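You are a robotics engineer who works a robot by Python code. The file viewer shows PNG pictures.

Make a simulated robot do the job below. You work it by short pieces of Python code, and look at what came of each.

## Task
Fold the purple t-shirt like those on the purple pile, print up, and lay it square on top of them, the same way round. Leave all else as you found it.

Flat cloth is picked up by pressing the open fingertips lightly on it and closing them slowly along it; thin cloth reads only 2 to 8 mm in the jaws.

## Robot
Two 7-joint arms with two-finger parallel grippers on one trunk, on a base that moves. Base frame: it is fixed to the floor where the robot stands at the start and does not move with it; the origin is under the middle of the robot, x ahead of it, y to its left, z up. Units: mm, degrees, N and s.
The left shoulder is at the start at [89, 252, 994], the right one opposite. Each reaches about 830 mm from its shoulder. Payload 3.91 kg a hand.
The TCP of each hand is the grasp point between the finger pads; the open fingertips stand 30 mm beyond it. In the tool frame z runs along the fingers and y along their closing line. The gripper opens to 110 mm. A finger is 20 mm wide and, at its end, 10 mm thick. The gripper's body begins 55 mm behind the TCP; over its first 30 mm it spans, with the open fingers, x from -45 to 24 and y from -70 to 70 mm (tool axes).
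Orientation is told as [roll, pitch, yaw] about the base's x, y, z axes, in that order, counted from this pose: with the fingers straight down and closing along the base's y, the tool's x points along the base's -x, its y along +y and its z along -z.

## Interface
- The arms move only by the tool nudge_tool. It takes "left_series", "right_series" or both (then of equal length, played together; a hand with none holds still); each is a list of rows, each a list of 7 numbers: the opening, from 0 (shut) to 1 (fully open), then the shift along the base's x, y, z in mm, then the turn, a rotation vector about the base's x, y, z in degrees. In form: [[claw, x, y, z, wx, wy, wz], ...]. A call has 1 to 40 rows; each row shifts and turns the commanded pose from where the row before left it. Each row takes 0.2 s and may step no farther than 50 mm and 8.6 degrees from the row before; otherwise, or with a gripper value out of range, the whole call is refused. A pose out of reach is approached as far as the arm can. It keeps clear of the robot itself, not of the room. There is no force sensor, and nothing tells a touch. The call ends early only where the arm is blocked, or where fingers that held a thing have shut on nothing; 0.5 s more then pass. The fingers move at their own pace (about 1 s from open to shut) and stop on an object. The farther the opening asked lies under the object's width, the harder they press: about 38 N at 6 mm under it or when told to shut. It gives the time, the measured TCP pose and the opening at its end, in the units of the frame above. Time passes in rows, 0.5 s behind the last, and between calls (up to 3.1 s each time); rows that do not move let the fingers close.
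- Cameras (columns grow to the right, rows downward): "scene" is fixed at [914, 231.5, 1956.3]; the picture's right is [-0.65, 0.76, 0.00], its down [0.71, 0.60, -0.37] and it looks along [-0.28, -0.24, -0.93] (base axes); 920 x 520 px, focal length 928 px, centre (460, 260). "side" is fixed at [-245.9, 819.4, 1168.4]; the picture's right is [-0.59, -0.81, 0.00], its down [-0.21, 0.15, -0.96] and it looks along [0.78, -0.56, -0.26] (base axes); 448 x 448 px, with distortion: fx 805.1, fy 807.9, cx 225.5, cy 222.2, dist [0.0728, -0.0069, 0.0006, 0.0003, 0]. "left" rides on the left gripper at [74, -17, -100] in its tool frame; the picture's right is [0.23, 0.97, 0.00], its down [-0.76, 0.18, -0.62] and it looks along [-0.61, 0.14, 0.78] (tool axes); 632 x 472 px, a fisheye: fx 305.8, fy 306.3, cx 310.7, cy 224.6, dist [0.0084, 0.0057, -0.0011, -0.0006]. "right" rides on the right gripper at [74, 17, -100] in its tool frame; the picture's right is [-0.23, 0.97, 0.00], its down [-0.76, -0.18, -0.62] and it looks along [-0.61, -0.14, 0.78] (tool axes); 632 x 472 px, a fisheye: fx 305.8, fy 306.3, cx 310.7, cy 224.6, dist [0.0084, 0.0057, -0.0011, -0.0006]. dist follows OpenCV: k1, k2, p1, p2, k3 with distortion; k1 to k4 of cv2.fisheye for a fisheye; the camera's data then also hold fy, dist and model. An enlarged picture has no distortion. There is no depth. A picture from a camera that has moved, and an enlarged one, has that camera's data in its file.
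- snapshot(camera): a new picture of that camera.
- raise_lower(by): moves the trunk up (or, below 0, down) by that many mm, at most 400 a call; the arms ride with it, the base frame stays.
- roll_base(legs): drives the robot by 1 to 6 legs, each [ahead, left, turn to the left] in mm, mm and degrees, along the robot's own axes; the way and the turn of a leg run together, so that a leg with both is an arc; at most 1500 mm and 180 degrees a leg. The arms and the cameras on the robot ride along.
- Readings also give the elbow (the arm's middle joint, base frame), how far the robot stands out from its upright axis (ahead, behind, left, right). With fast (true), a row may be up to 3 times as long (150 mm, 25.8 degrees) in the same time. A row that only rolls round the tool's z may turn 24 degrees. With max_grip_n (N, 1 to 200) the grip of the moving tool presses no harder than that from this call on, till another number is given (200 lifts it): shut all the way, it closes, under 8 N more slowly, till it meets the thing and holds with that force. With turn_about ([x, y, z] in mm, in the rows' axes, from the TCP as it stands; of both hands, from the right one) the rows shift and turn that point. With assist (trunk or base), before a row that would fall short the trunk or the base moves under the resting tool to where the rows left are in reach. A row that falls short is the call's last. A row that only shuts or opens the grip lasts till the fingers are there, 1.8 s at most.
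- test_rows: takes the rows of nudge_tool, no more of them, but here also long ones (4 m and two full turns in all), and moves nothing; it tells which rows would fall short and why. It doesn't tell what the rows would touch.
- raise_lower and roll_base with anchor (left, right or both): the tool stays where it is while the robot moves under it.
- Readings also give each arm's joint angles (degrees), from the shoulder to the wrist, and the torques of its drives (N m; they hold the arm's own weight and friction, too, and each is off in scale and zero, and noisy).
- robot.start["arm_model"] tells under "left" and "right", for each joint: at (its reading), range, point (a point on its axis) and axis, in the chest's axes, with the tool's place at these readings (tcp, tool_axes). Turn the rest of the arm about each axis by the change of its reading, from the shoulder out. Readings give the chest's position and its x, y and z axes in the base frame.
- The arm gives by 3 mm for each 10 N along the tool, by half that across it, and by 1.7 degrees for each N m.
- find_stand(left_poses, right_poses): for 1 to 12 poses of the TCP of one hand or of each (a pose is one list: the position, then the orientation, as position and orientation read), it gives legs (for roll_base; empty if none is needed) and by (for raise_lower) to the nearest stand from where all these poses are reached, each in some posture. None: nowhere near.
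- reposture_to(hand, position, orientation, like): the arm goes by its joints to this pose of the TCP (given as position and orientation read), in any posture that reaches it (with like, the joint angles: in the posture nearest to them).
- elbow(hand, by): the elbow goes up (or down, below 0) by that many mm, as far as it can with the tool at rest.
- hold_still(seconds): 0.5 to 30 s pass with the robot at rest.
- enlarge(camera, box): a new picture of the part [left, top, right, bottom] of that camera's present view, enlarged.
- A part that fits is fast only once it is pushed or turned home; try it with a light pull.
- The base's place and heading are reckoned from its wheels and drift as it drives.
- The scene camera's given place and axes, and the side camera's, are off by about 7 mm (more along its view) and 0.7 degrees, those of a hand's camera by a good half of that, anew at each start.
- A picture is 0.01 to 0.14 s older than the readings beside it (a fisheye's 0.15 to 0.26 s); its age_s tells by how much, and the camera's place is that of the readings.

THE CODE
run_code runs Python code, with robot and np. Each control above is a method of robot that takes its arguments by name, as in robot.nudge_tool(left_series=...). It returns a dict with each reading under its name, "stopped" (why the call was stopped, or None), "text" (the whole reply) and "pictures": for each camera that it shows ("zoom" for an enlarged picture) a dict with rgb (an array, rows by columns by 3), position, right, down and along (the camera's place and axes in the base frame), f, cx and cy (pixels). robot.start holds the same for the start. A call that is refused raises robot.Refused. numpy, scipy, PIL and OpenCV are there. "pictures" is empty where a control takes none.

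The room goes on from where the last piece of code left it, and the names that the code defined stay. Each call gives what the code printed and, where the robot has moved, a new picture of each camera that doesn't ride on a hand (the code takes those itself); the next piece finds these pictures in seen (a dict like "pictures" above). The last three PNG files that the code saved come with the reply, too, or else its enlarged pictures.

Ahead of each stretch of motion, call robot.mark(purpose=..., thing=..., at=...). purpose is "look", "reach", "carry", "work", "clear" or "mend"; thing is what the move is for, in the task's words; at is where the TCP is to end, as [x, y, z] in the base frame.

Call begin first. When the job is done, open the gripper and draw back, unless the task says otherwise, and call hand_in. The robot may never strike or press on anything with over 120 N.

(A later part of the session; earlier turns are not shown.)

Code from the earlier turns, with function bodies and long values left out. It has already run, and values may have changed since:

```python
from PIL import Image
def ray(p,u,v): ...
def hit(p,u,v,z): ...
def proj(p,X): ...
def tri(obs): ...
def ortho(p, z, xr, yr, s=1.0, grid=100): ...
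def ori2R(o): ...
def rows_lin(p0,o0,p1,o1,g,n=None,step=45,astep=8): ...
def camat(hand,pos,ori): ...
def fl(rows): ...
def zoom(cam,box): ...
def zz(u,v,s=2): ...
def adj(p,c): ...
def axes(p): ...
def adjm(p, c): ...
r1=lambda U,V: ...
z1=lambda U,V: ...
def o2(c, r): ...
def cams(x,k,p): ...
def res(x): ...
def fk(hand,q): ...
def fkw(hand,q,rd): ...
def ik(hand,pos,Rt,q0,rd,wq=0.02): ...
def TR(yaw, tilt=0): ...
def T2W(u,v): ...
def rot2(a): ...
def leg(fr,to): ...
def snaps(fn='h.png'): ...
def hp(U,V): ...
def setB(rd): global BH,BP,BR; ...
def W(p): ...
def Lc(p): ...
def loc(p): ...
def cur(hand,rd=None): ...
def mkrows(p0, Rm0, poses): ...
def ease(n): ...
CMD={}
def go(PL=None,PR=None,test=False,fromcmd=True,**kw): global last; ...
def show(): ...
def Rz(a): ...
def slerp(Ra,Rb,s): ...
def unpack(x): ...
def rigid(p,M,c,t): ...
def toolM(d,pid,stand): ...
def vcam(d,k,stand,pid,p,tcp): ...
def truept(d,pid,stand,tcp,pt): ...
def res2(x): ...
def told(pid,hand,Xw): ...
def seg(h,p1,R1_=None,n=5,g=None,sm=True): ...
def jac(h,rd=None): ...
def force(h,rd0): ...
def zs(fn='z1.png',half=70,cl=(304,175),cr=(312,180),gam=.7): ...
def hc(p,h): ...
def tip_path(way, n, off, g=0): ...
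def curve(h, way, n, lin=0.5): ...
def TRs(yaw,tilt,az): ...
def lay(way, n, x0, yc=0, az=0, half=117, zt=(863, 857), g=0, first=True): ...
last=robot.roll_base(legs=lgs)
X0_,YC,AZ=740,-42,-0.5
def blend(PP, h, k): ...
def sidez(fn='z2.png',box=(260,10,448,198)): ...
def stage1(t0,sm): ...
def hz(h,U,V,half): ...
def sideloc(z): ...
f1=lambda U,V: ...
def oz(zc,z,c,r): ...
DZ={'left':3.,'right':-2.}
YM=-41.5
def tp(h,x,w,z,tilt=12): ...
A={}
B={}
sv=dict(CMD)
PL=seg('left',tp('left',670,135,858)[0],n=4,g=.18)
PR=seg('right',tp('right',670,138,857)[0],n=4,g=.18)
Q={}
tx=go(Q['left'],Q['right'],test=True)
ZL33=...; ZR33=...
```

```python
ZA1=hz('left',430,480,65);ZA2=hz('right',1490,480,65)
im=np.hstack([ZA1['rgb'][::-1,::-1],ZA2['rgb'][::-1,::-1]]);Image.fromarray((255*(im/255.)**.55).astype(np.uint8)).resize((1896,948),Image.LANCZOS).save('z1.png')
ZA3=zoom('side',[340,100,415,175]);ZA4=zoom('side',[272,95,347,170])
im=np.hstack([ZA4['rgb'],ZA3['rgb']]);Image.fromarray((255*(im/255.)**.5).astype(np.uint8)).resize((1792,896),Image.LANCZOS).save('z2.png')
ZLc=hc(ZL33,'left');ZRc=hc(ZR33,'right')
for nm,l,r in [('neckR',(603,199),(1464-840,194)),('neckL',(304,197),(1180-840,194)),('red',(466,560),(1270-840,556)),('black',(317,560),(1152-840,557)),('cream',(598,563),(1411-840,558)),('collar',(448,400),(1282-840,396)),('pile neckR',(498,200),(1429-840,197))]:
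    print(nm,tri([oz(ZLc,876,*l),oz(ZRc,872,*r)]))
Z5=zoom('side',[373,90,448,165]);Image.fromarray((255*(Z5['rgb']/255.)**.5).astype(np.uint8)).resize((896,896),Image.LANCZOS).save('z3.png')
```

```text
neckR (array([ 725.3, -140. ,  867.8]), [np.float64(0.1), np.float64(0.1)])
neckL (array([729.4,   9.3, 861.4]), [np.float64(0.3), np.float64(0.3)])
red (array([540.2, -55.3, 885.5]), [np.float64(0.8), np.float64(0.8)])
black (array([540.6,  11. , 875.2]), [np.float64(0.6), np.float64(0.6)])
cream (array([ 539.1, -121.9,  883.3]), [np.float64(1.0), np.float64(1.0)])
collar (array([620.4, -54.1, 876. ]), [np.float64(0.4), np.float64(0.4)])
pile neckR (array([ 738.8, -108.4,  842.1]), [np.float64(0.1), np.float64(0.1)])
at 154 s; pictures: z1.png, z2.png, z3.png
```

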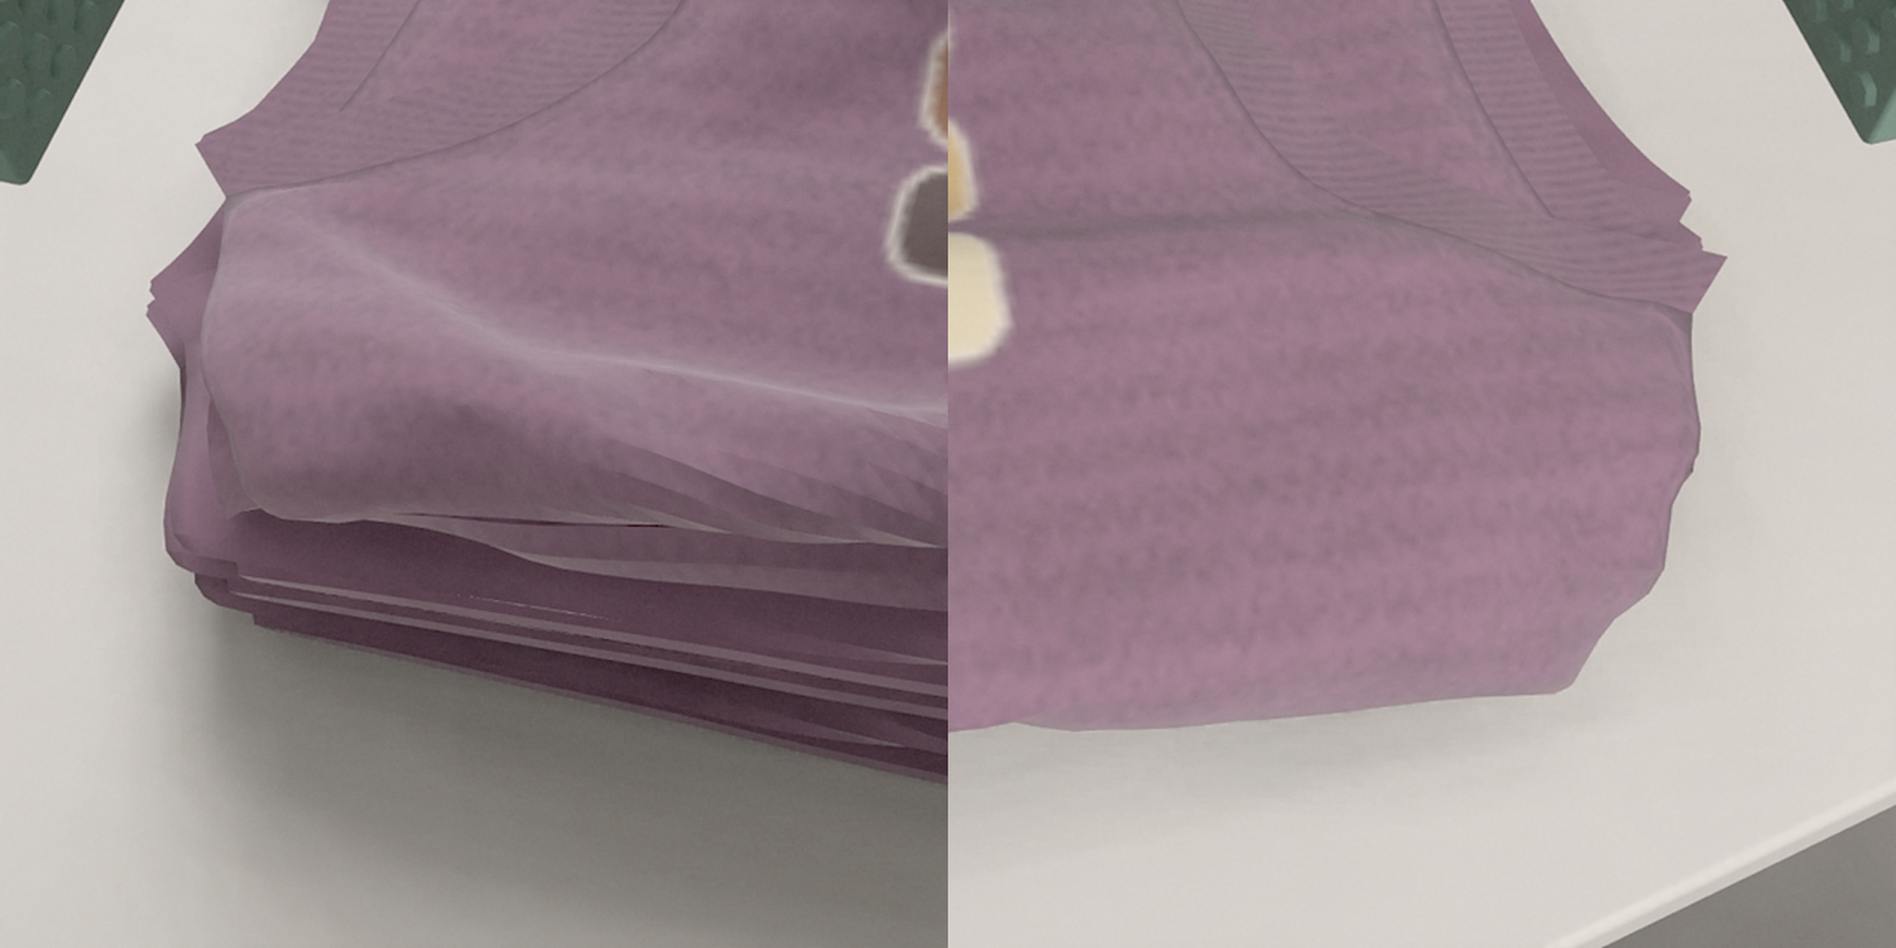

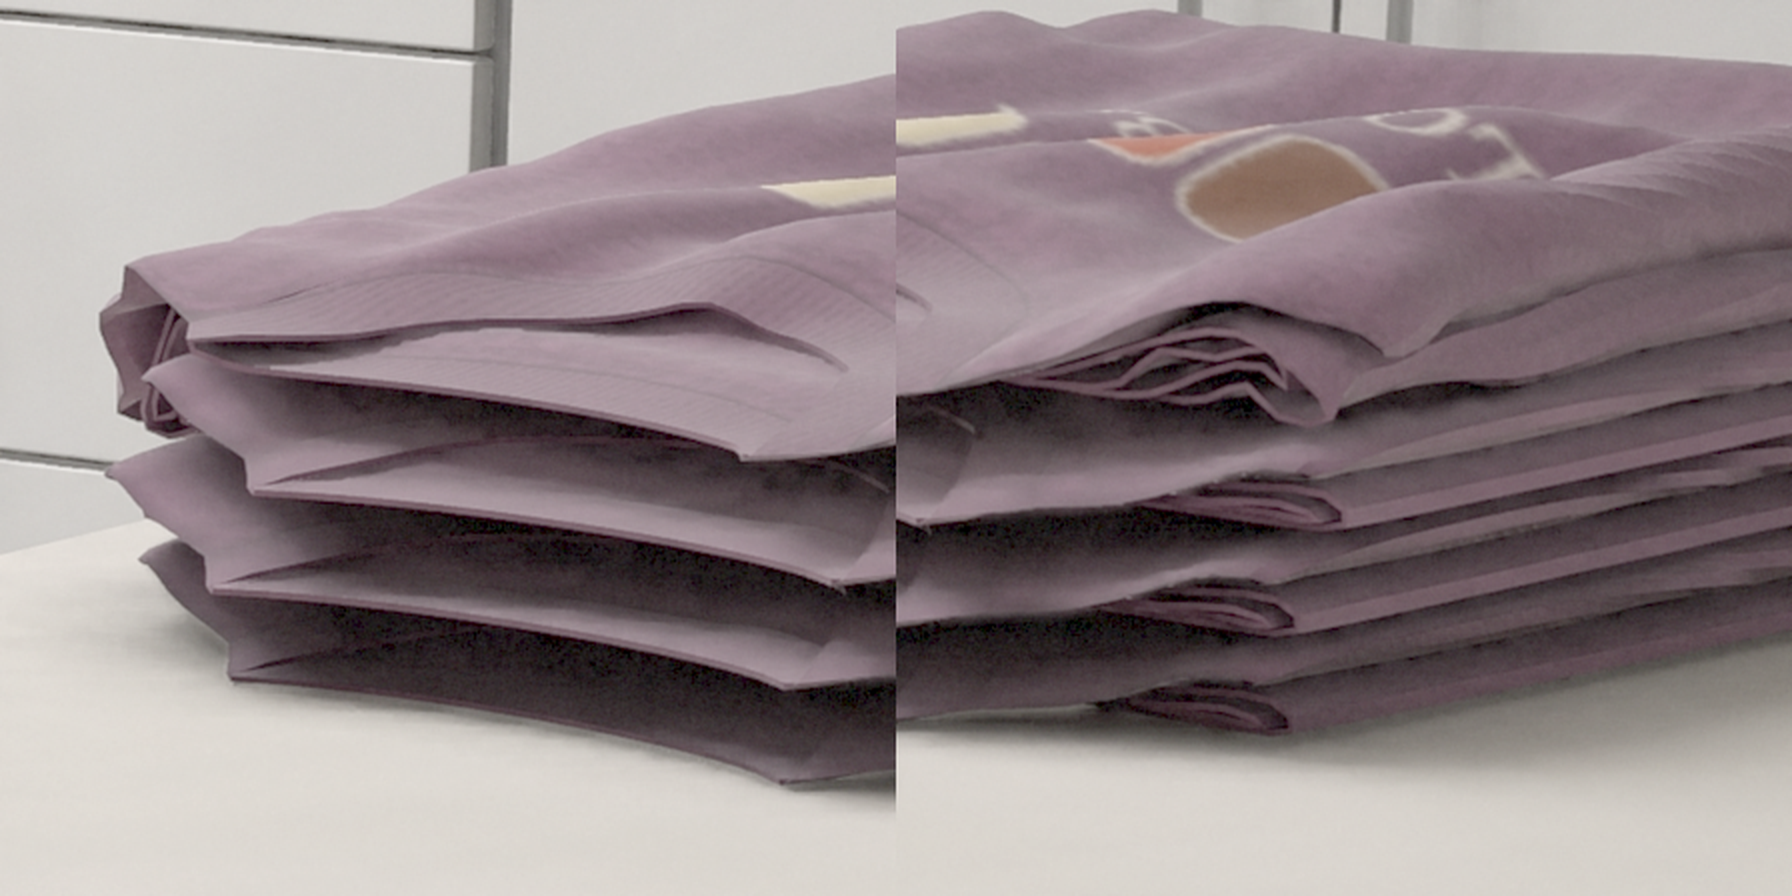

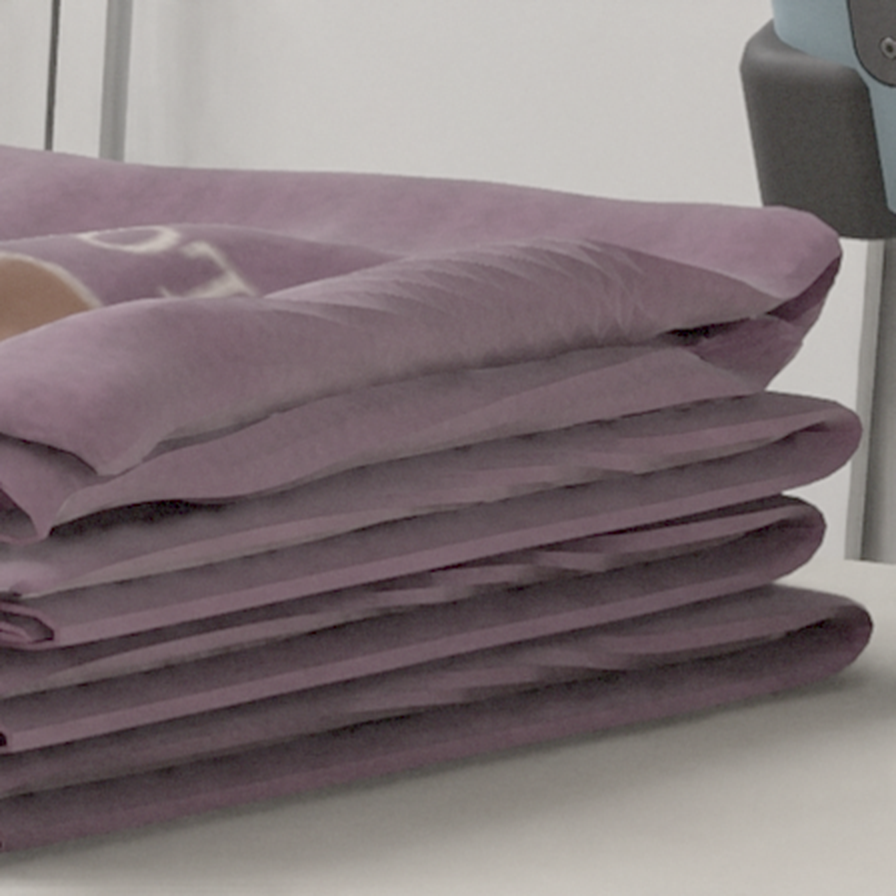

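```python
def tr_(y,z,x=612):
    Rm=TRs(90,0,AZ);return np.array([x,y,z+DZ['right']])-Rm@[0,0,30],Rm
PR=curve('right',[(*tr_(-252,930,600),1),(*tr_(-245,850),1),(*tr_(-232,838),1),(*tr_(-208,842),1),(*tr_(-198,860),1),(*tr_(-190,864),1)],20,lin=.2)
tx=go(None,PR,test=True);print(tx)
def topview(fn='o.png'):
    z=zoom('left',[150,20,450,290]);Image.fromarray(ortho(hc(z,'left'),876,(320,820),(-250,170),2,50)).save(fn);return z
if tx.startswith('every'):
    robot.mark(purpose='mend',thing='purple t-shirt',at=W(PR[-1][1]).tolist())
    go(None,PR);L34,R34=snaps();_=sidez();_=topview()
```

```text
every row is in reach
t 158.0 stopped None {"right joints allow a turn about the tool's z of": [40.0, -300.0]} chest [  35.6    2.3 1179.5]
  left [ 540.4  157.7 1140.1] gap 110.2 err [ 0.4 -0.3  0.1] [-0.1 -0.1 -0.1] q [127.0, 30.0, -83.0, 87.0, -83.0, 102.0, 148.0] tq [12.7, 0.11, 6.79, -1.27, -0.14, 0.0, 0.24]
  right [ 612.7 -190.5  892.6] gap 109.5 err [ 0.7 -0.5  0.6] [ 0.   0.1 -0.1] q [105.0, 26.0, -91.0, 66.0, -95.0, 83.0, 131.0] tq [20.61, 0.22, 6.49, 0.73, 0.18, -0.12, 0.04]
at 158 s; pictures: scene, side, h.png, z2.png, o.png
```

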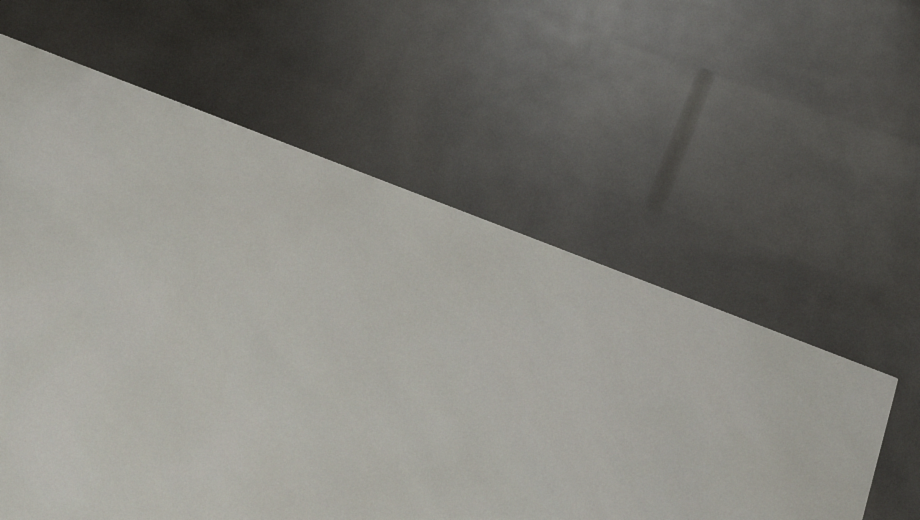

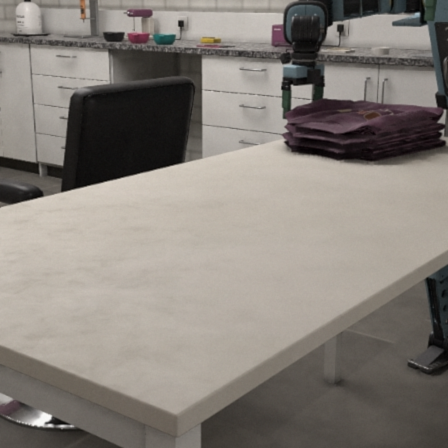

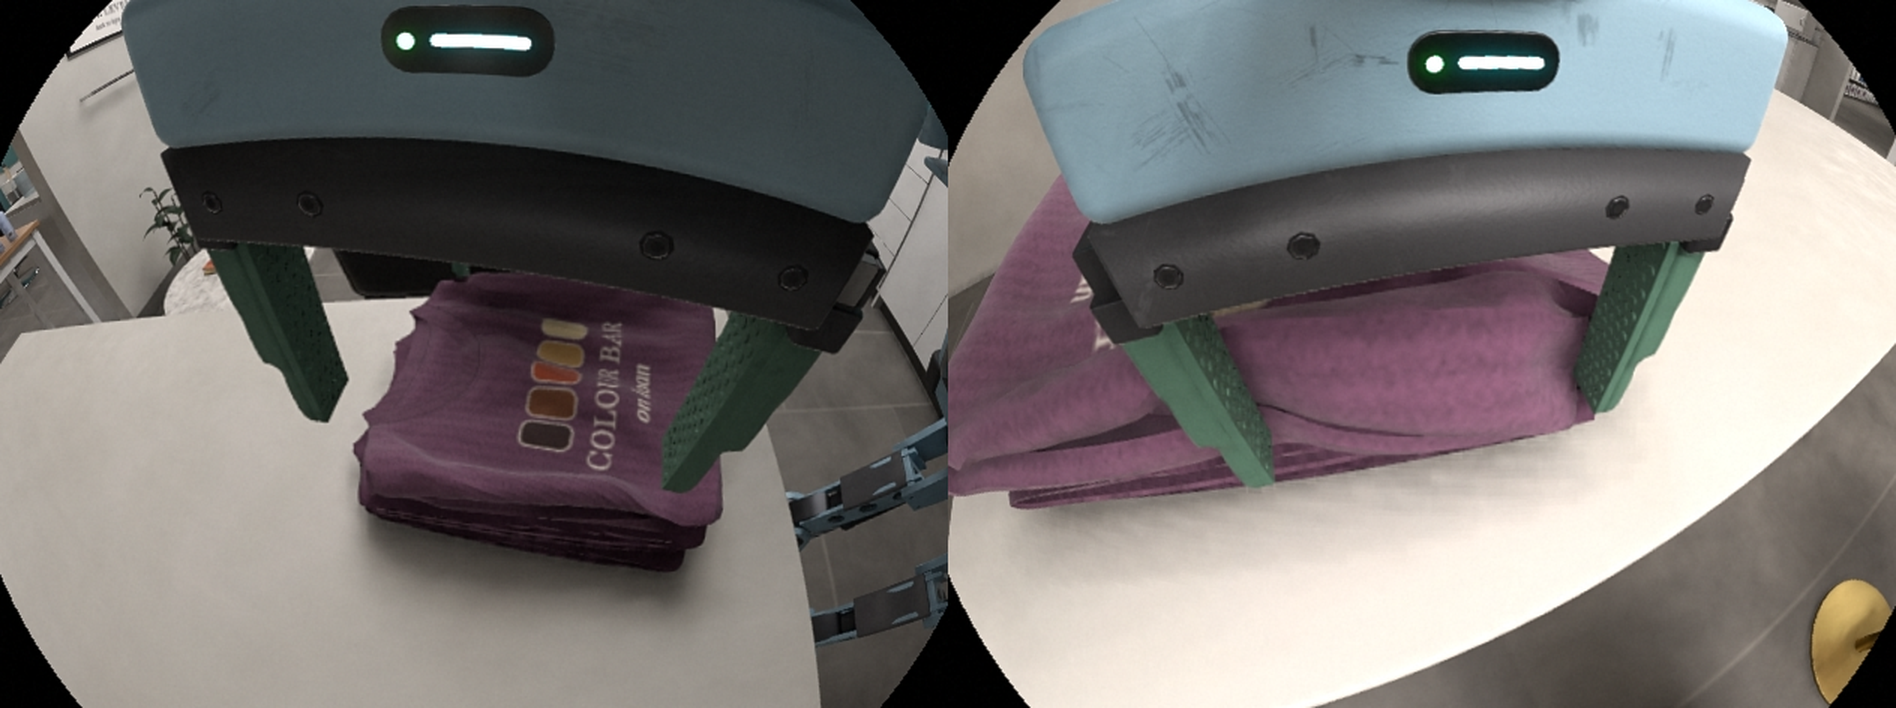

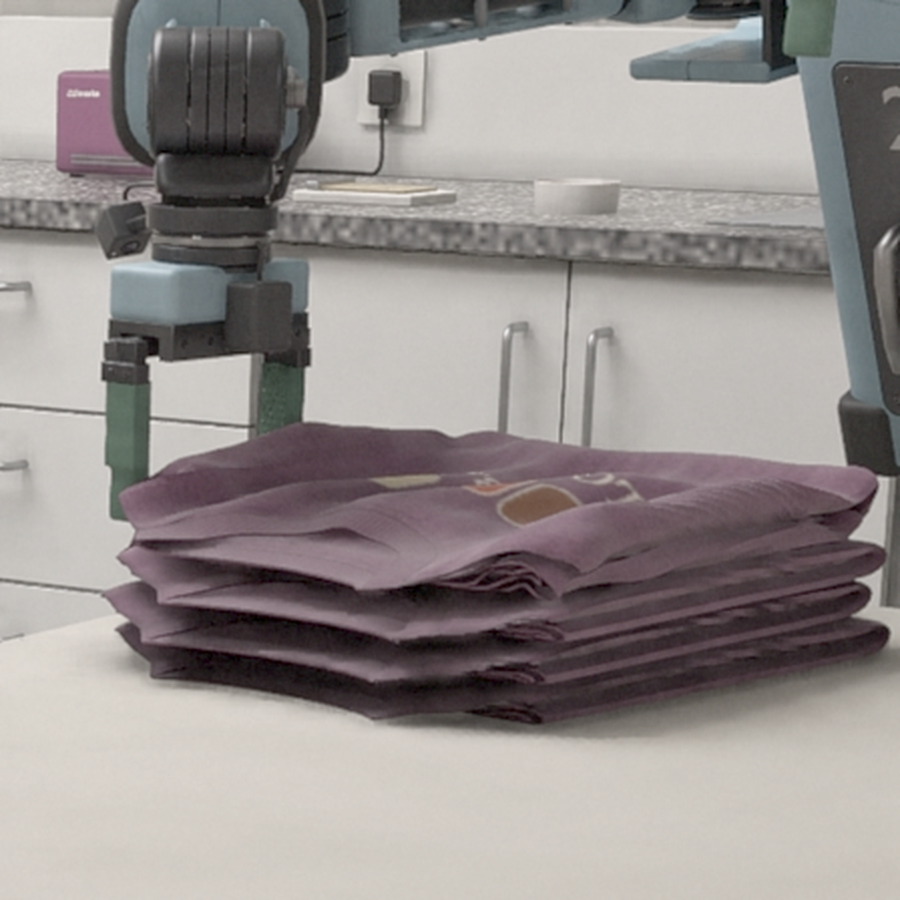

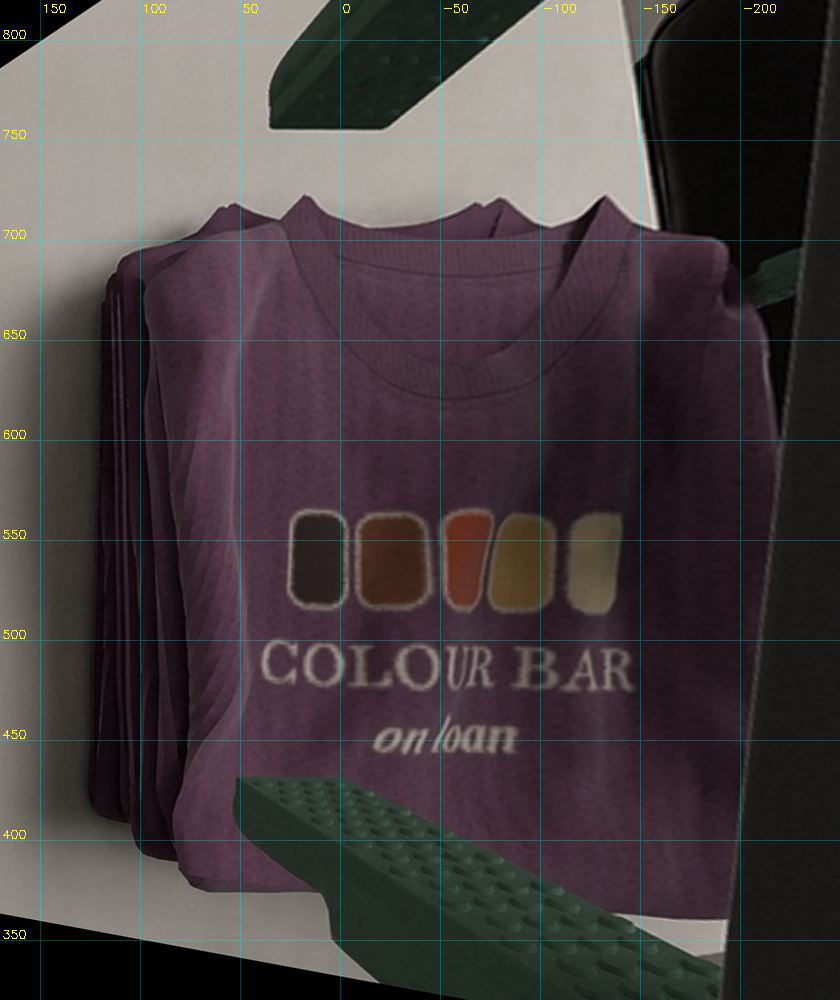

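```python
PR=seg('right',tr_(-176,863)[0],n=5,g=1)
go(None,PR);L35,R35=snaps();_=sidez();_=topview()
```

```text
t 159.5 stopped None {"right joints allow a turn about the tool's z of": [40.0, -300.0]} chest [  35.3    2.2 1179.6]
  left [ 540.1  157.5 1140.1] gap 110.2 err [ 0.1 -0.5  0.1] [-0.1 -0.1 -0.1] q [127.0, 30.0, -83.0, 87.0, -83.0, 102.0, 148.0] tq [12.52, -0.01, 6.88, -1.28, -0.13, 0.04, 0.22]
  right [ 612.9 -177.3  892.3] gap 109.5 err [ 0.9 -1.3  1.3] [-0.1  0.1 -0.1] q [105.0, 24.0, -91.0, 66.0, -95.0, 83.0, 132.0] tq [19.7, -1.28, 6.38, 1.64, 0.48, -0.59, -0.02]
at 159 s; pictures: scene, side, h.png, z2.png, o.png
```

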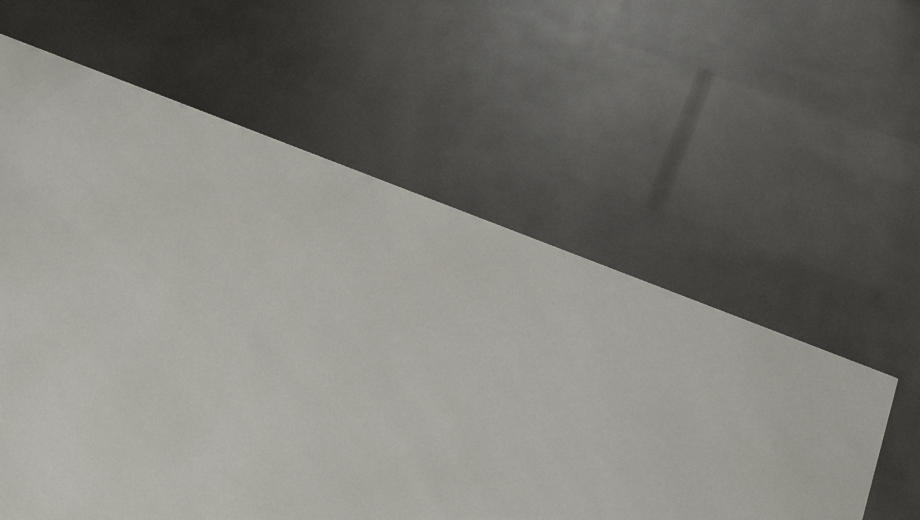

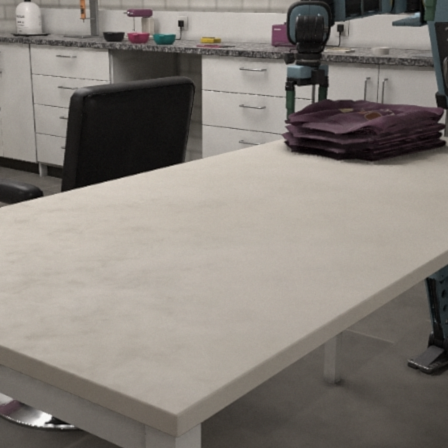

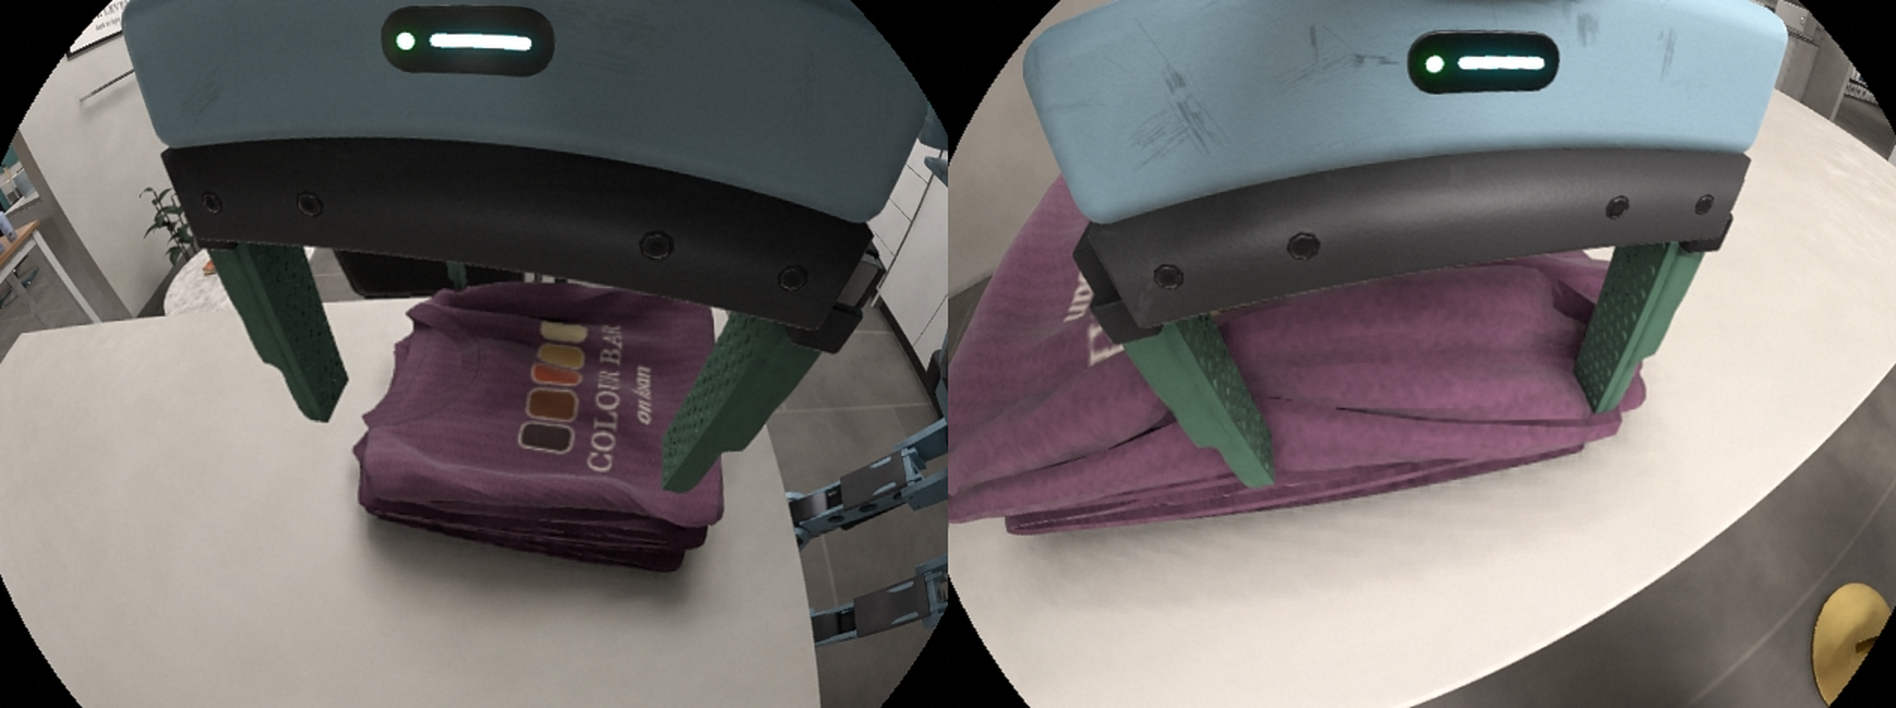

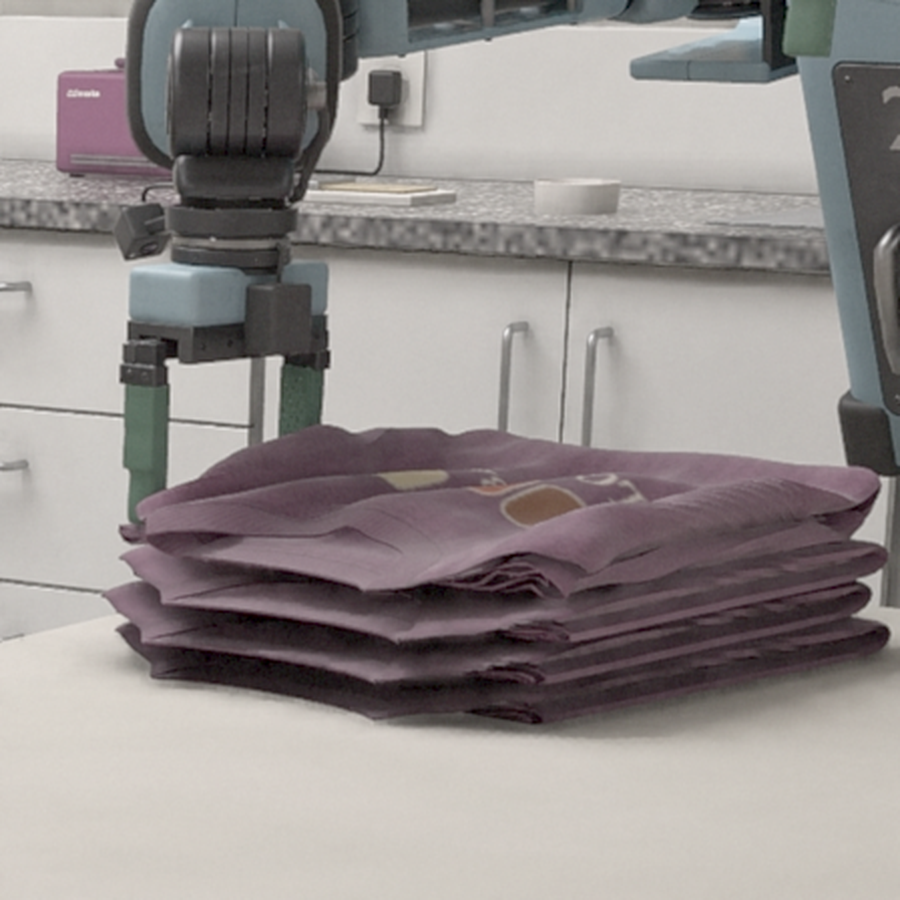

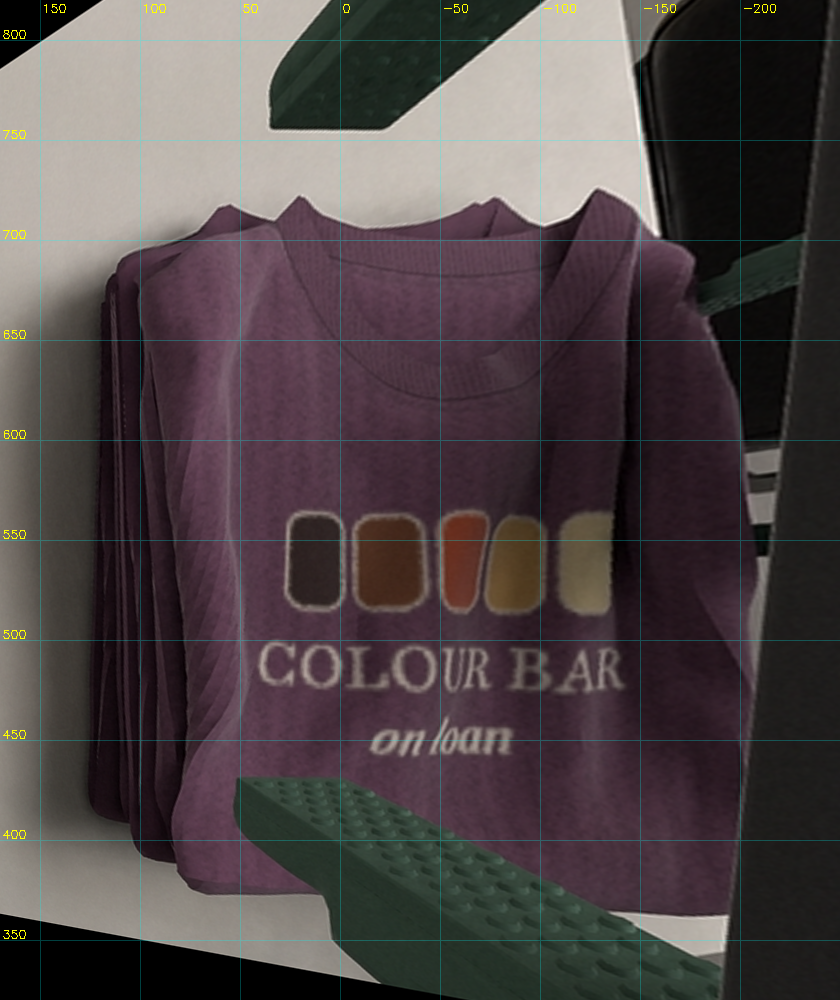

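```python
PR=curve('right',[(*tr_(-180,872),1),(*tr_(-200,885),1),(*tr_(-232,920),1),(np.array([540,YC-200,1140]),TRs(90,5,AZ),1)],18,lin=.15)
tx=go(None,PR,test=True);print(tx)
def final_look():
    global ZLf,ZRf,ZDf,Lf,Rf
    Lf,Rf=snaps();ZDf=sidez()
    ZLf=zoom('left',[150,20,450,290]);ZRf=zoom('right',[170,20,470,290])
    Image.fromarray(np.hstack([ortho(hc(ZLf,'left'),876,(320,820),(-250,170),2,50),ortho(hc(ZRf,'right'),872,(320,820),(-250,170),2,50)])).save('o.png')
if tx.startswith('every'):
    robot.mark(purpose='clear',thing='purple t-shirt',at=W(PR[-1][1]).tolist())
    go(None,PR);final_look()
```

```text
every row is in reach
t 163.5 stopped None {"right joints allow a turn about the tool's z of": [30.0, -310.0]} chest [  36.3    2.4 1177.7]
  left [ 540.1  157.5 1140.1] gap 110.2 err [ 0.1 -0.5  0.1] [-0.1 -0.1 -0.1] q [127.0, 30.0, -83.0, 88.0, -83.0, 102.0, 148.0] tq [12.68, -0.02, 6.81, -1.3, -0.13, 0.03, 0.24]
  right [ 540.5 -242.7 1139.9] gap 109.5 err [ 0.5 -0.7 -0.1] [0.  0.2 0. ] q [127.0, 42.0, -82.0, 90.0, -84.0, 104.0, 140.0] tq [17.77, -2.5, 7.27, -1.57, 0.07, -0.03, -0.05]
at 164 s; pictures: scene, side, h.png, z2.png, o.png
```

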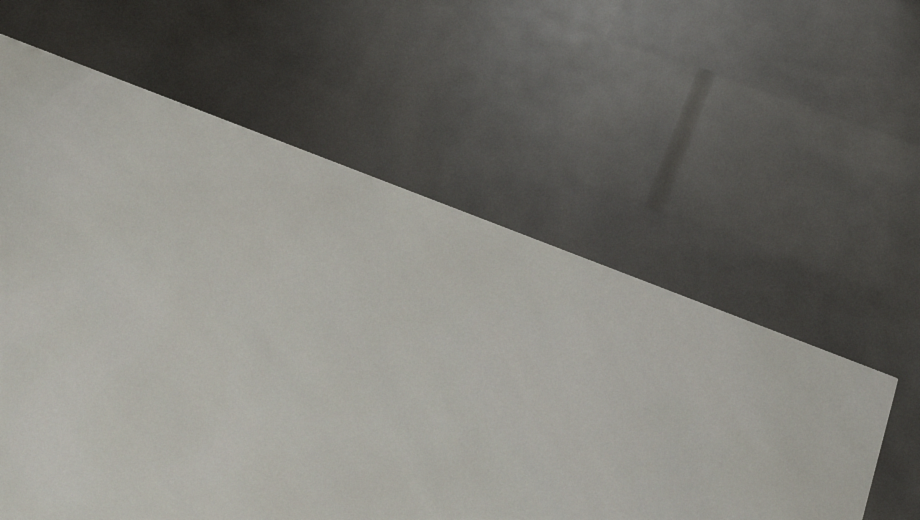

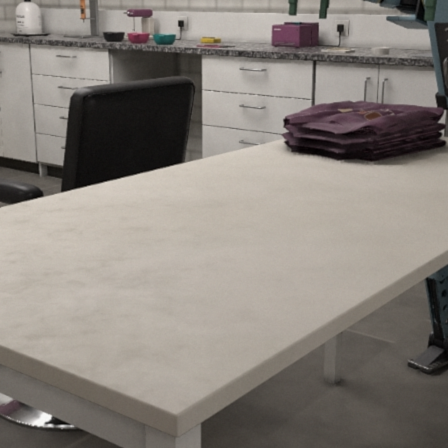

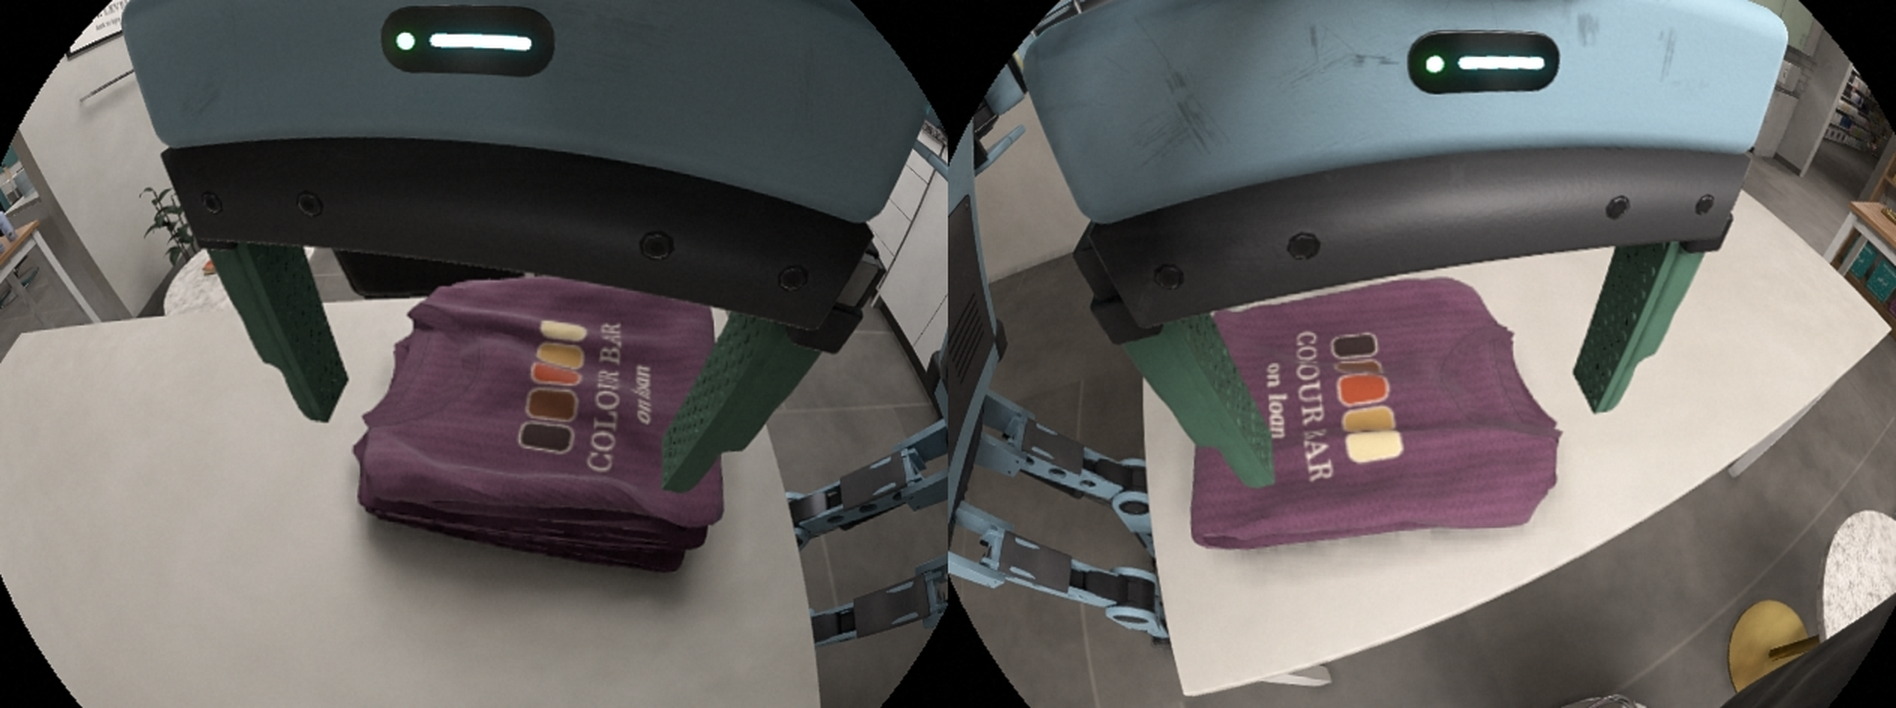

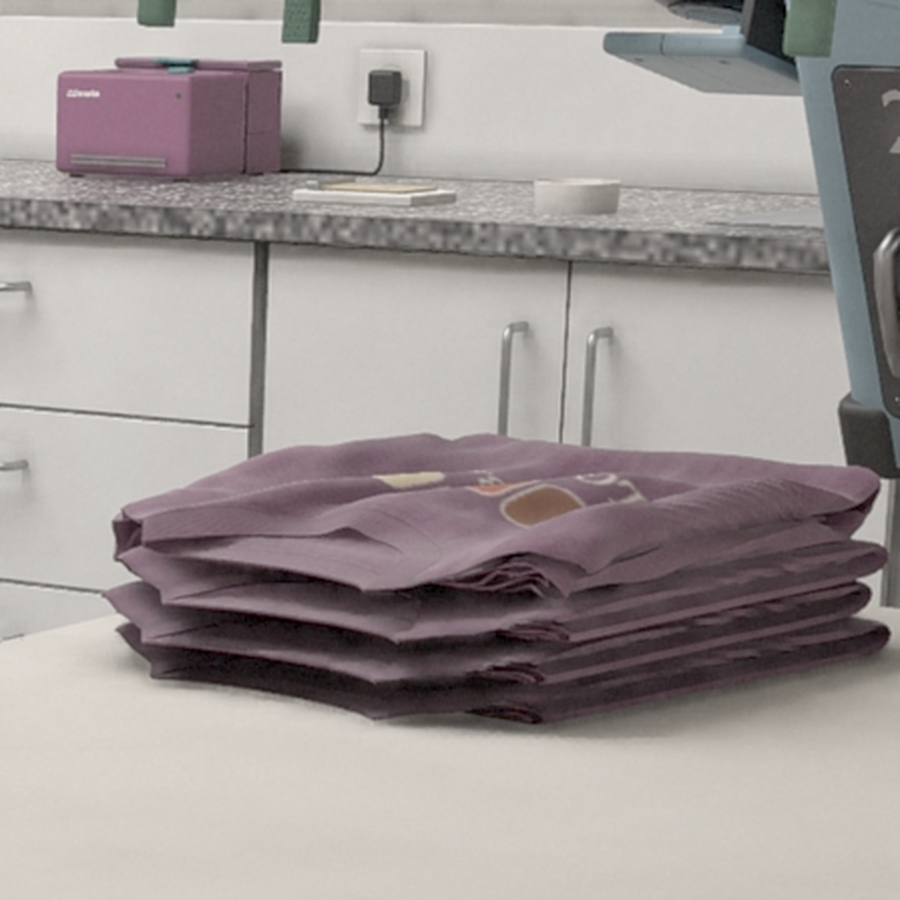

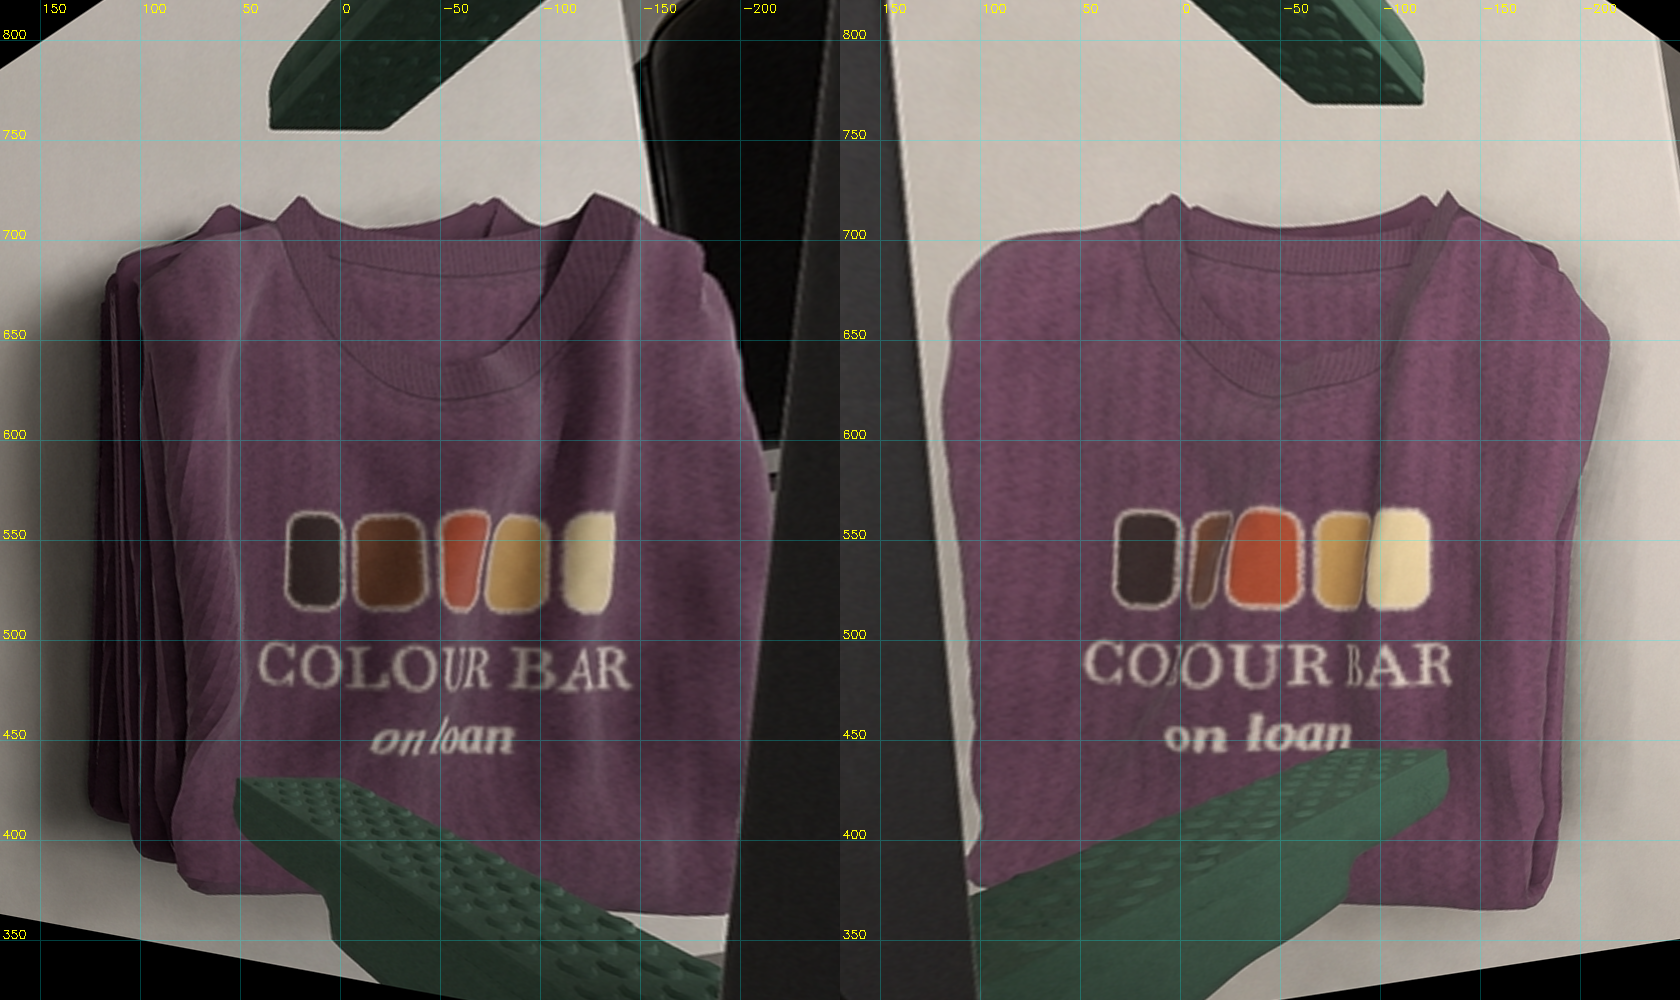

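```python
Rm=TRs(-90,0,AZ)
PL=curve('left',[(np.array([548,45,1000]),TRs(-90,1,AZ),1),(np.array([550,18,930]),Rm,1),(np.array([550,18,897]),Rm,1)],13,lin=.15)
DR=[(1,np.array([550,18,897.])+np.array([9,17,0])*s,Rm) for s in ease(6)]
tx=go(PL+DR,None,test=True);print(tx)
if tx.startswith('every'):
    robot.mark(purpose='mend',thing='purple t-shirt',at=W([559,35,900]).tolist())
    go(PL,None);L36,R36=snaps();_=sidez();rb=last
```

```text
every row is in reach
t 166.6 stopped None {"left joints allow a turn about the tool's z of": [320.0, -20.0]} chest [  35.8    2.6 1177.9]
  left [550.5  17.4 900.9] gap 109.8 err [ 0.5 -0.6  3.9] [0.  0.3 0.2] q [106.0, 8.0, -93.0, 71.0, -95.0, 84.0, 152.0] tq [10.56, -0.38, 4.65, -0.17, -0.13, -0.18, 0.25]
  right [ 540.2 -242.6 1140.1] gap 109.5 err [ 0.2 -0.6  0.1] [-0.1  0.2 -0. ] q [127.0, 42.0, -82.0, 90.0, -84.0, 104.0, 140.0] tq [16.96, -1.6, 7.38, -1.07, -0.01, -0.11, 0.01]
at 167 s; pictures: scene, side, h.png, z2.png
```

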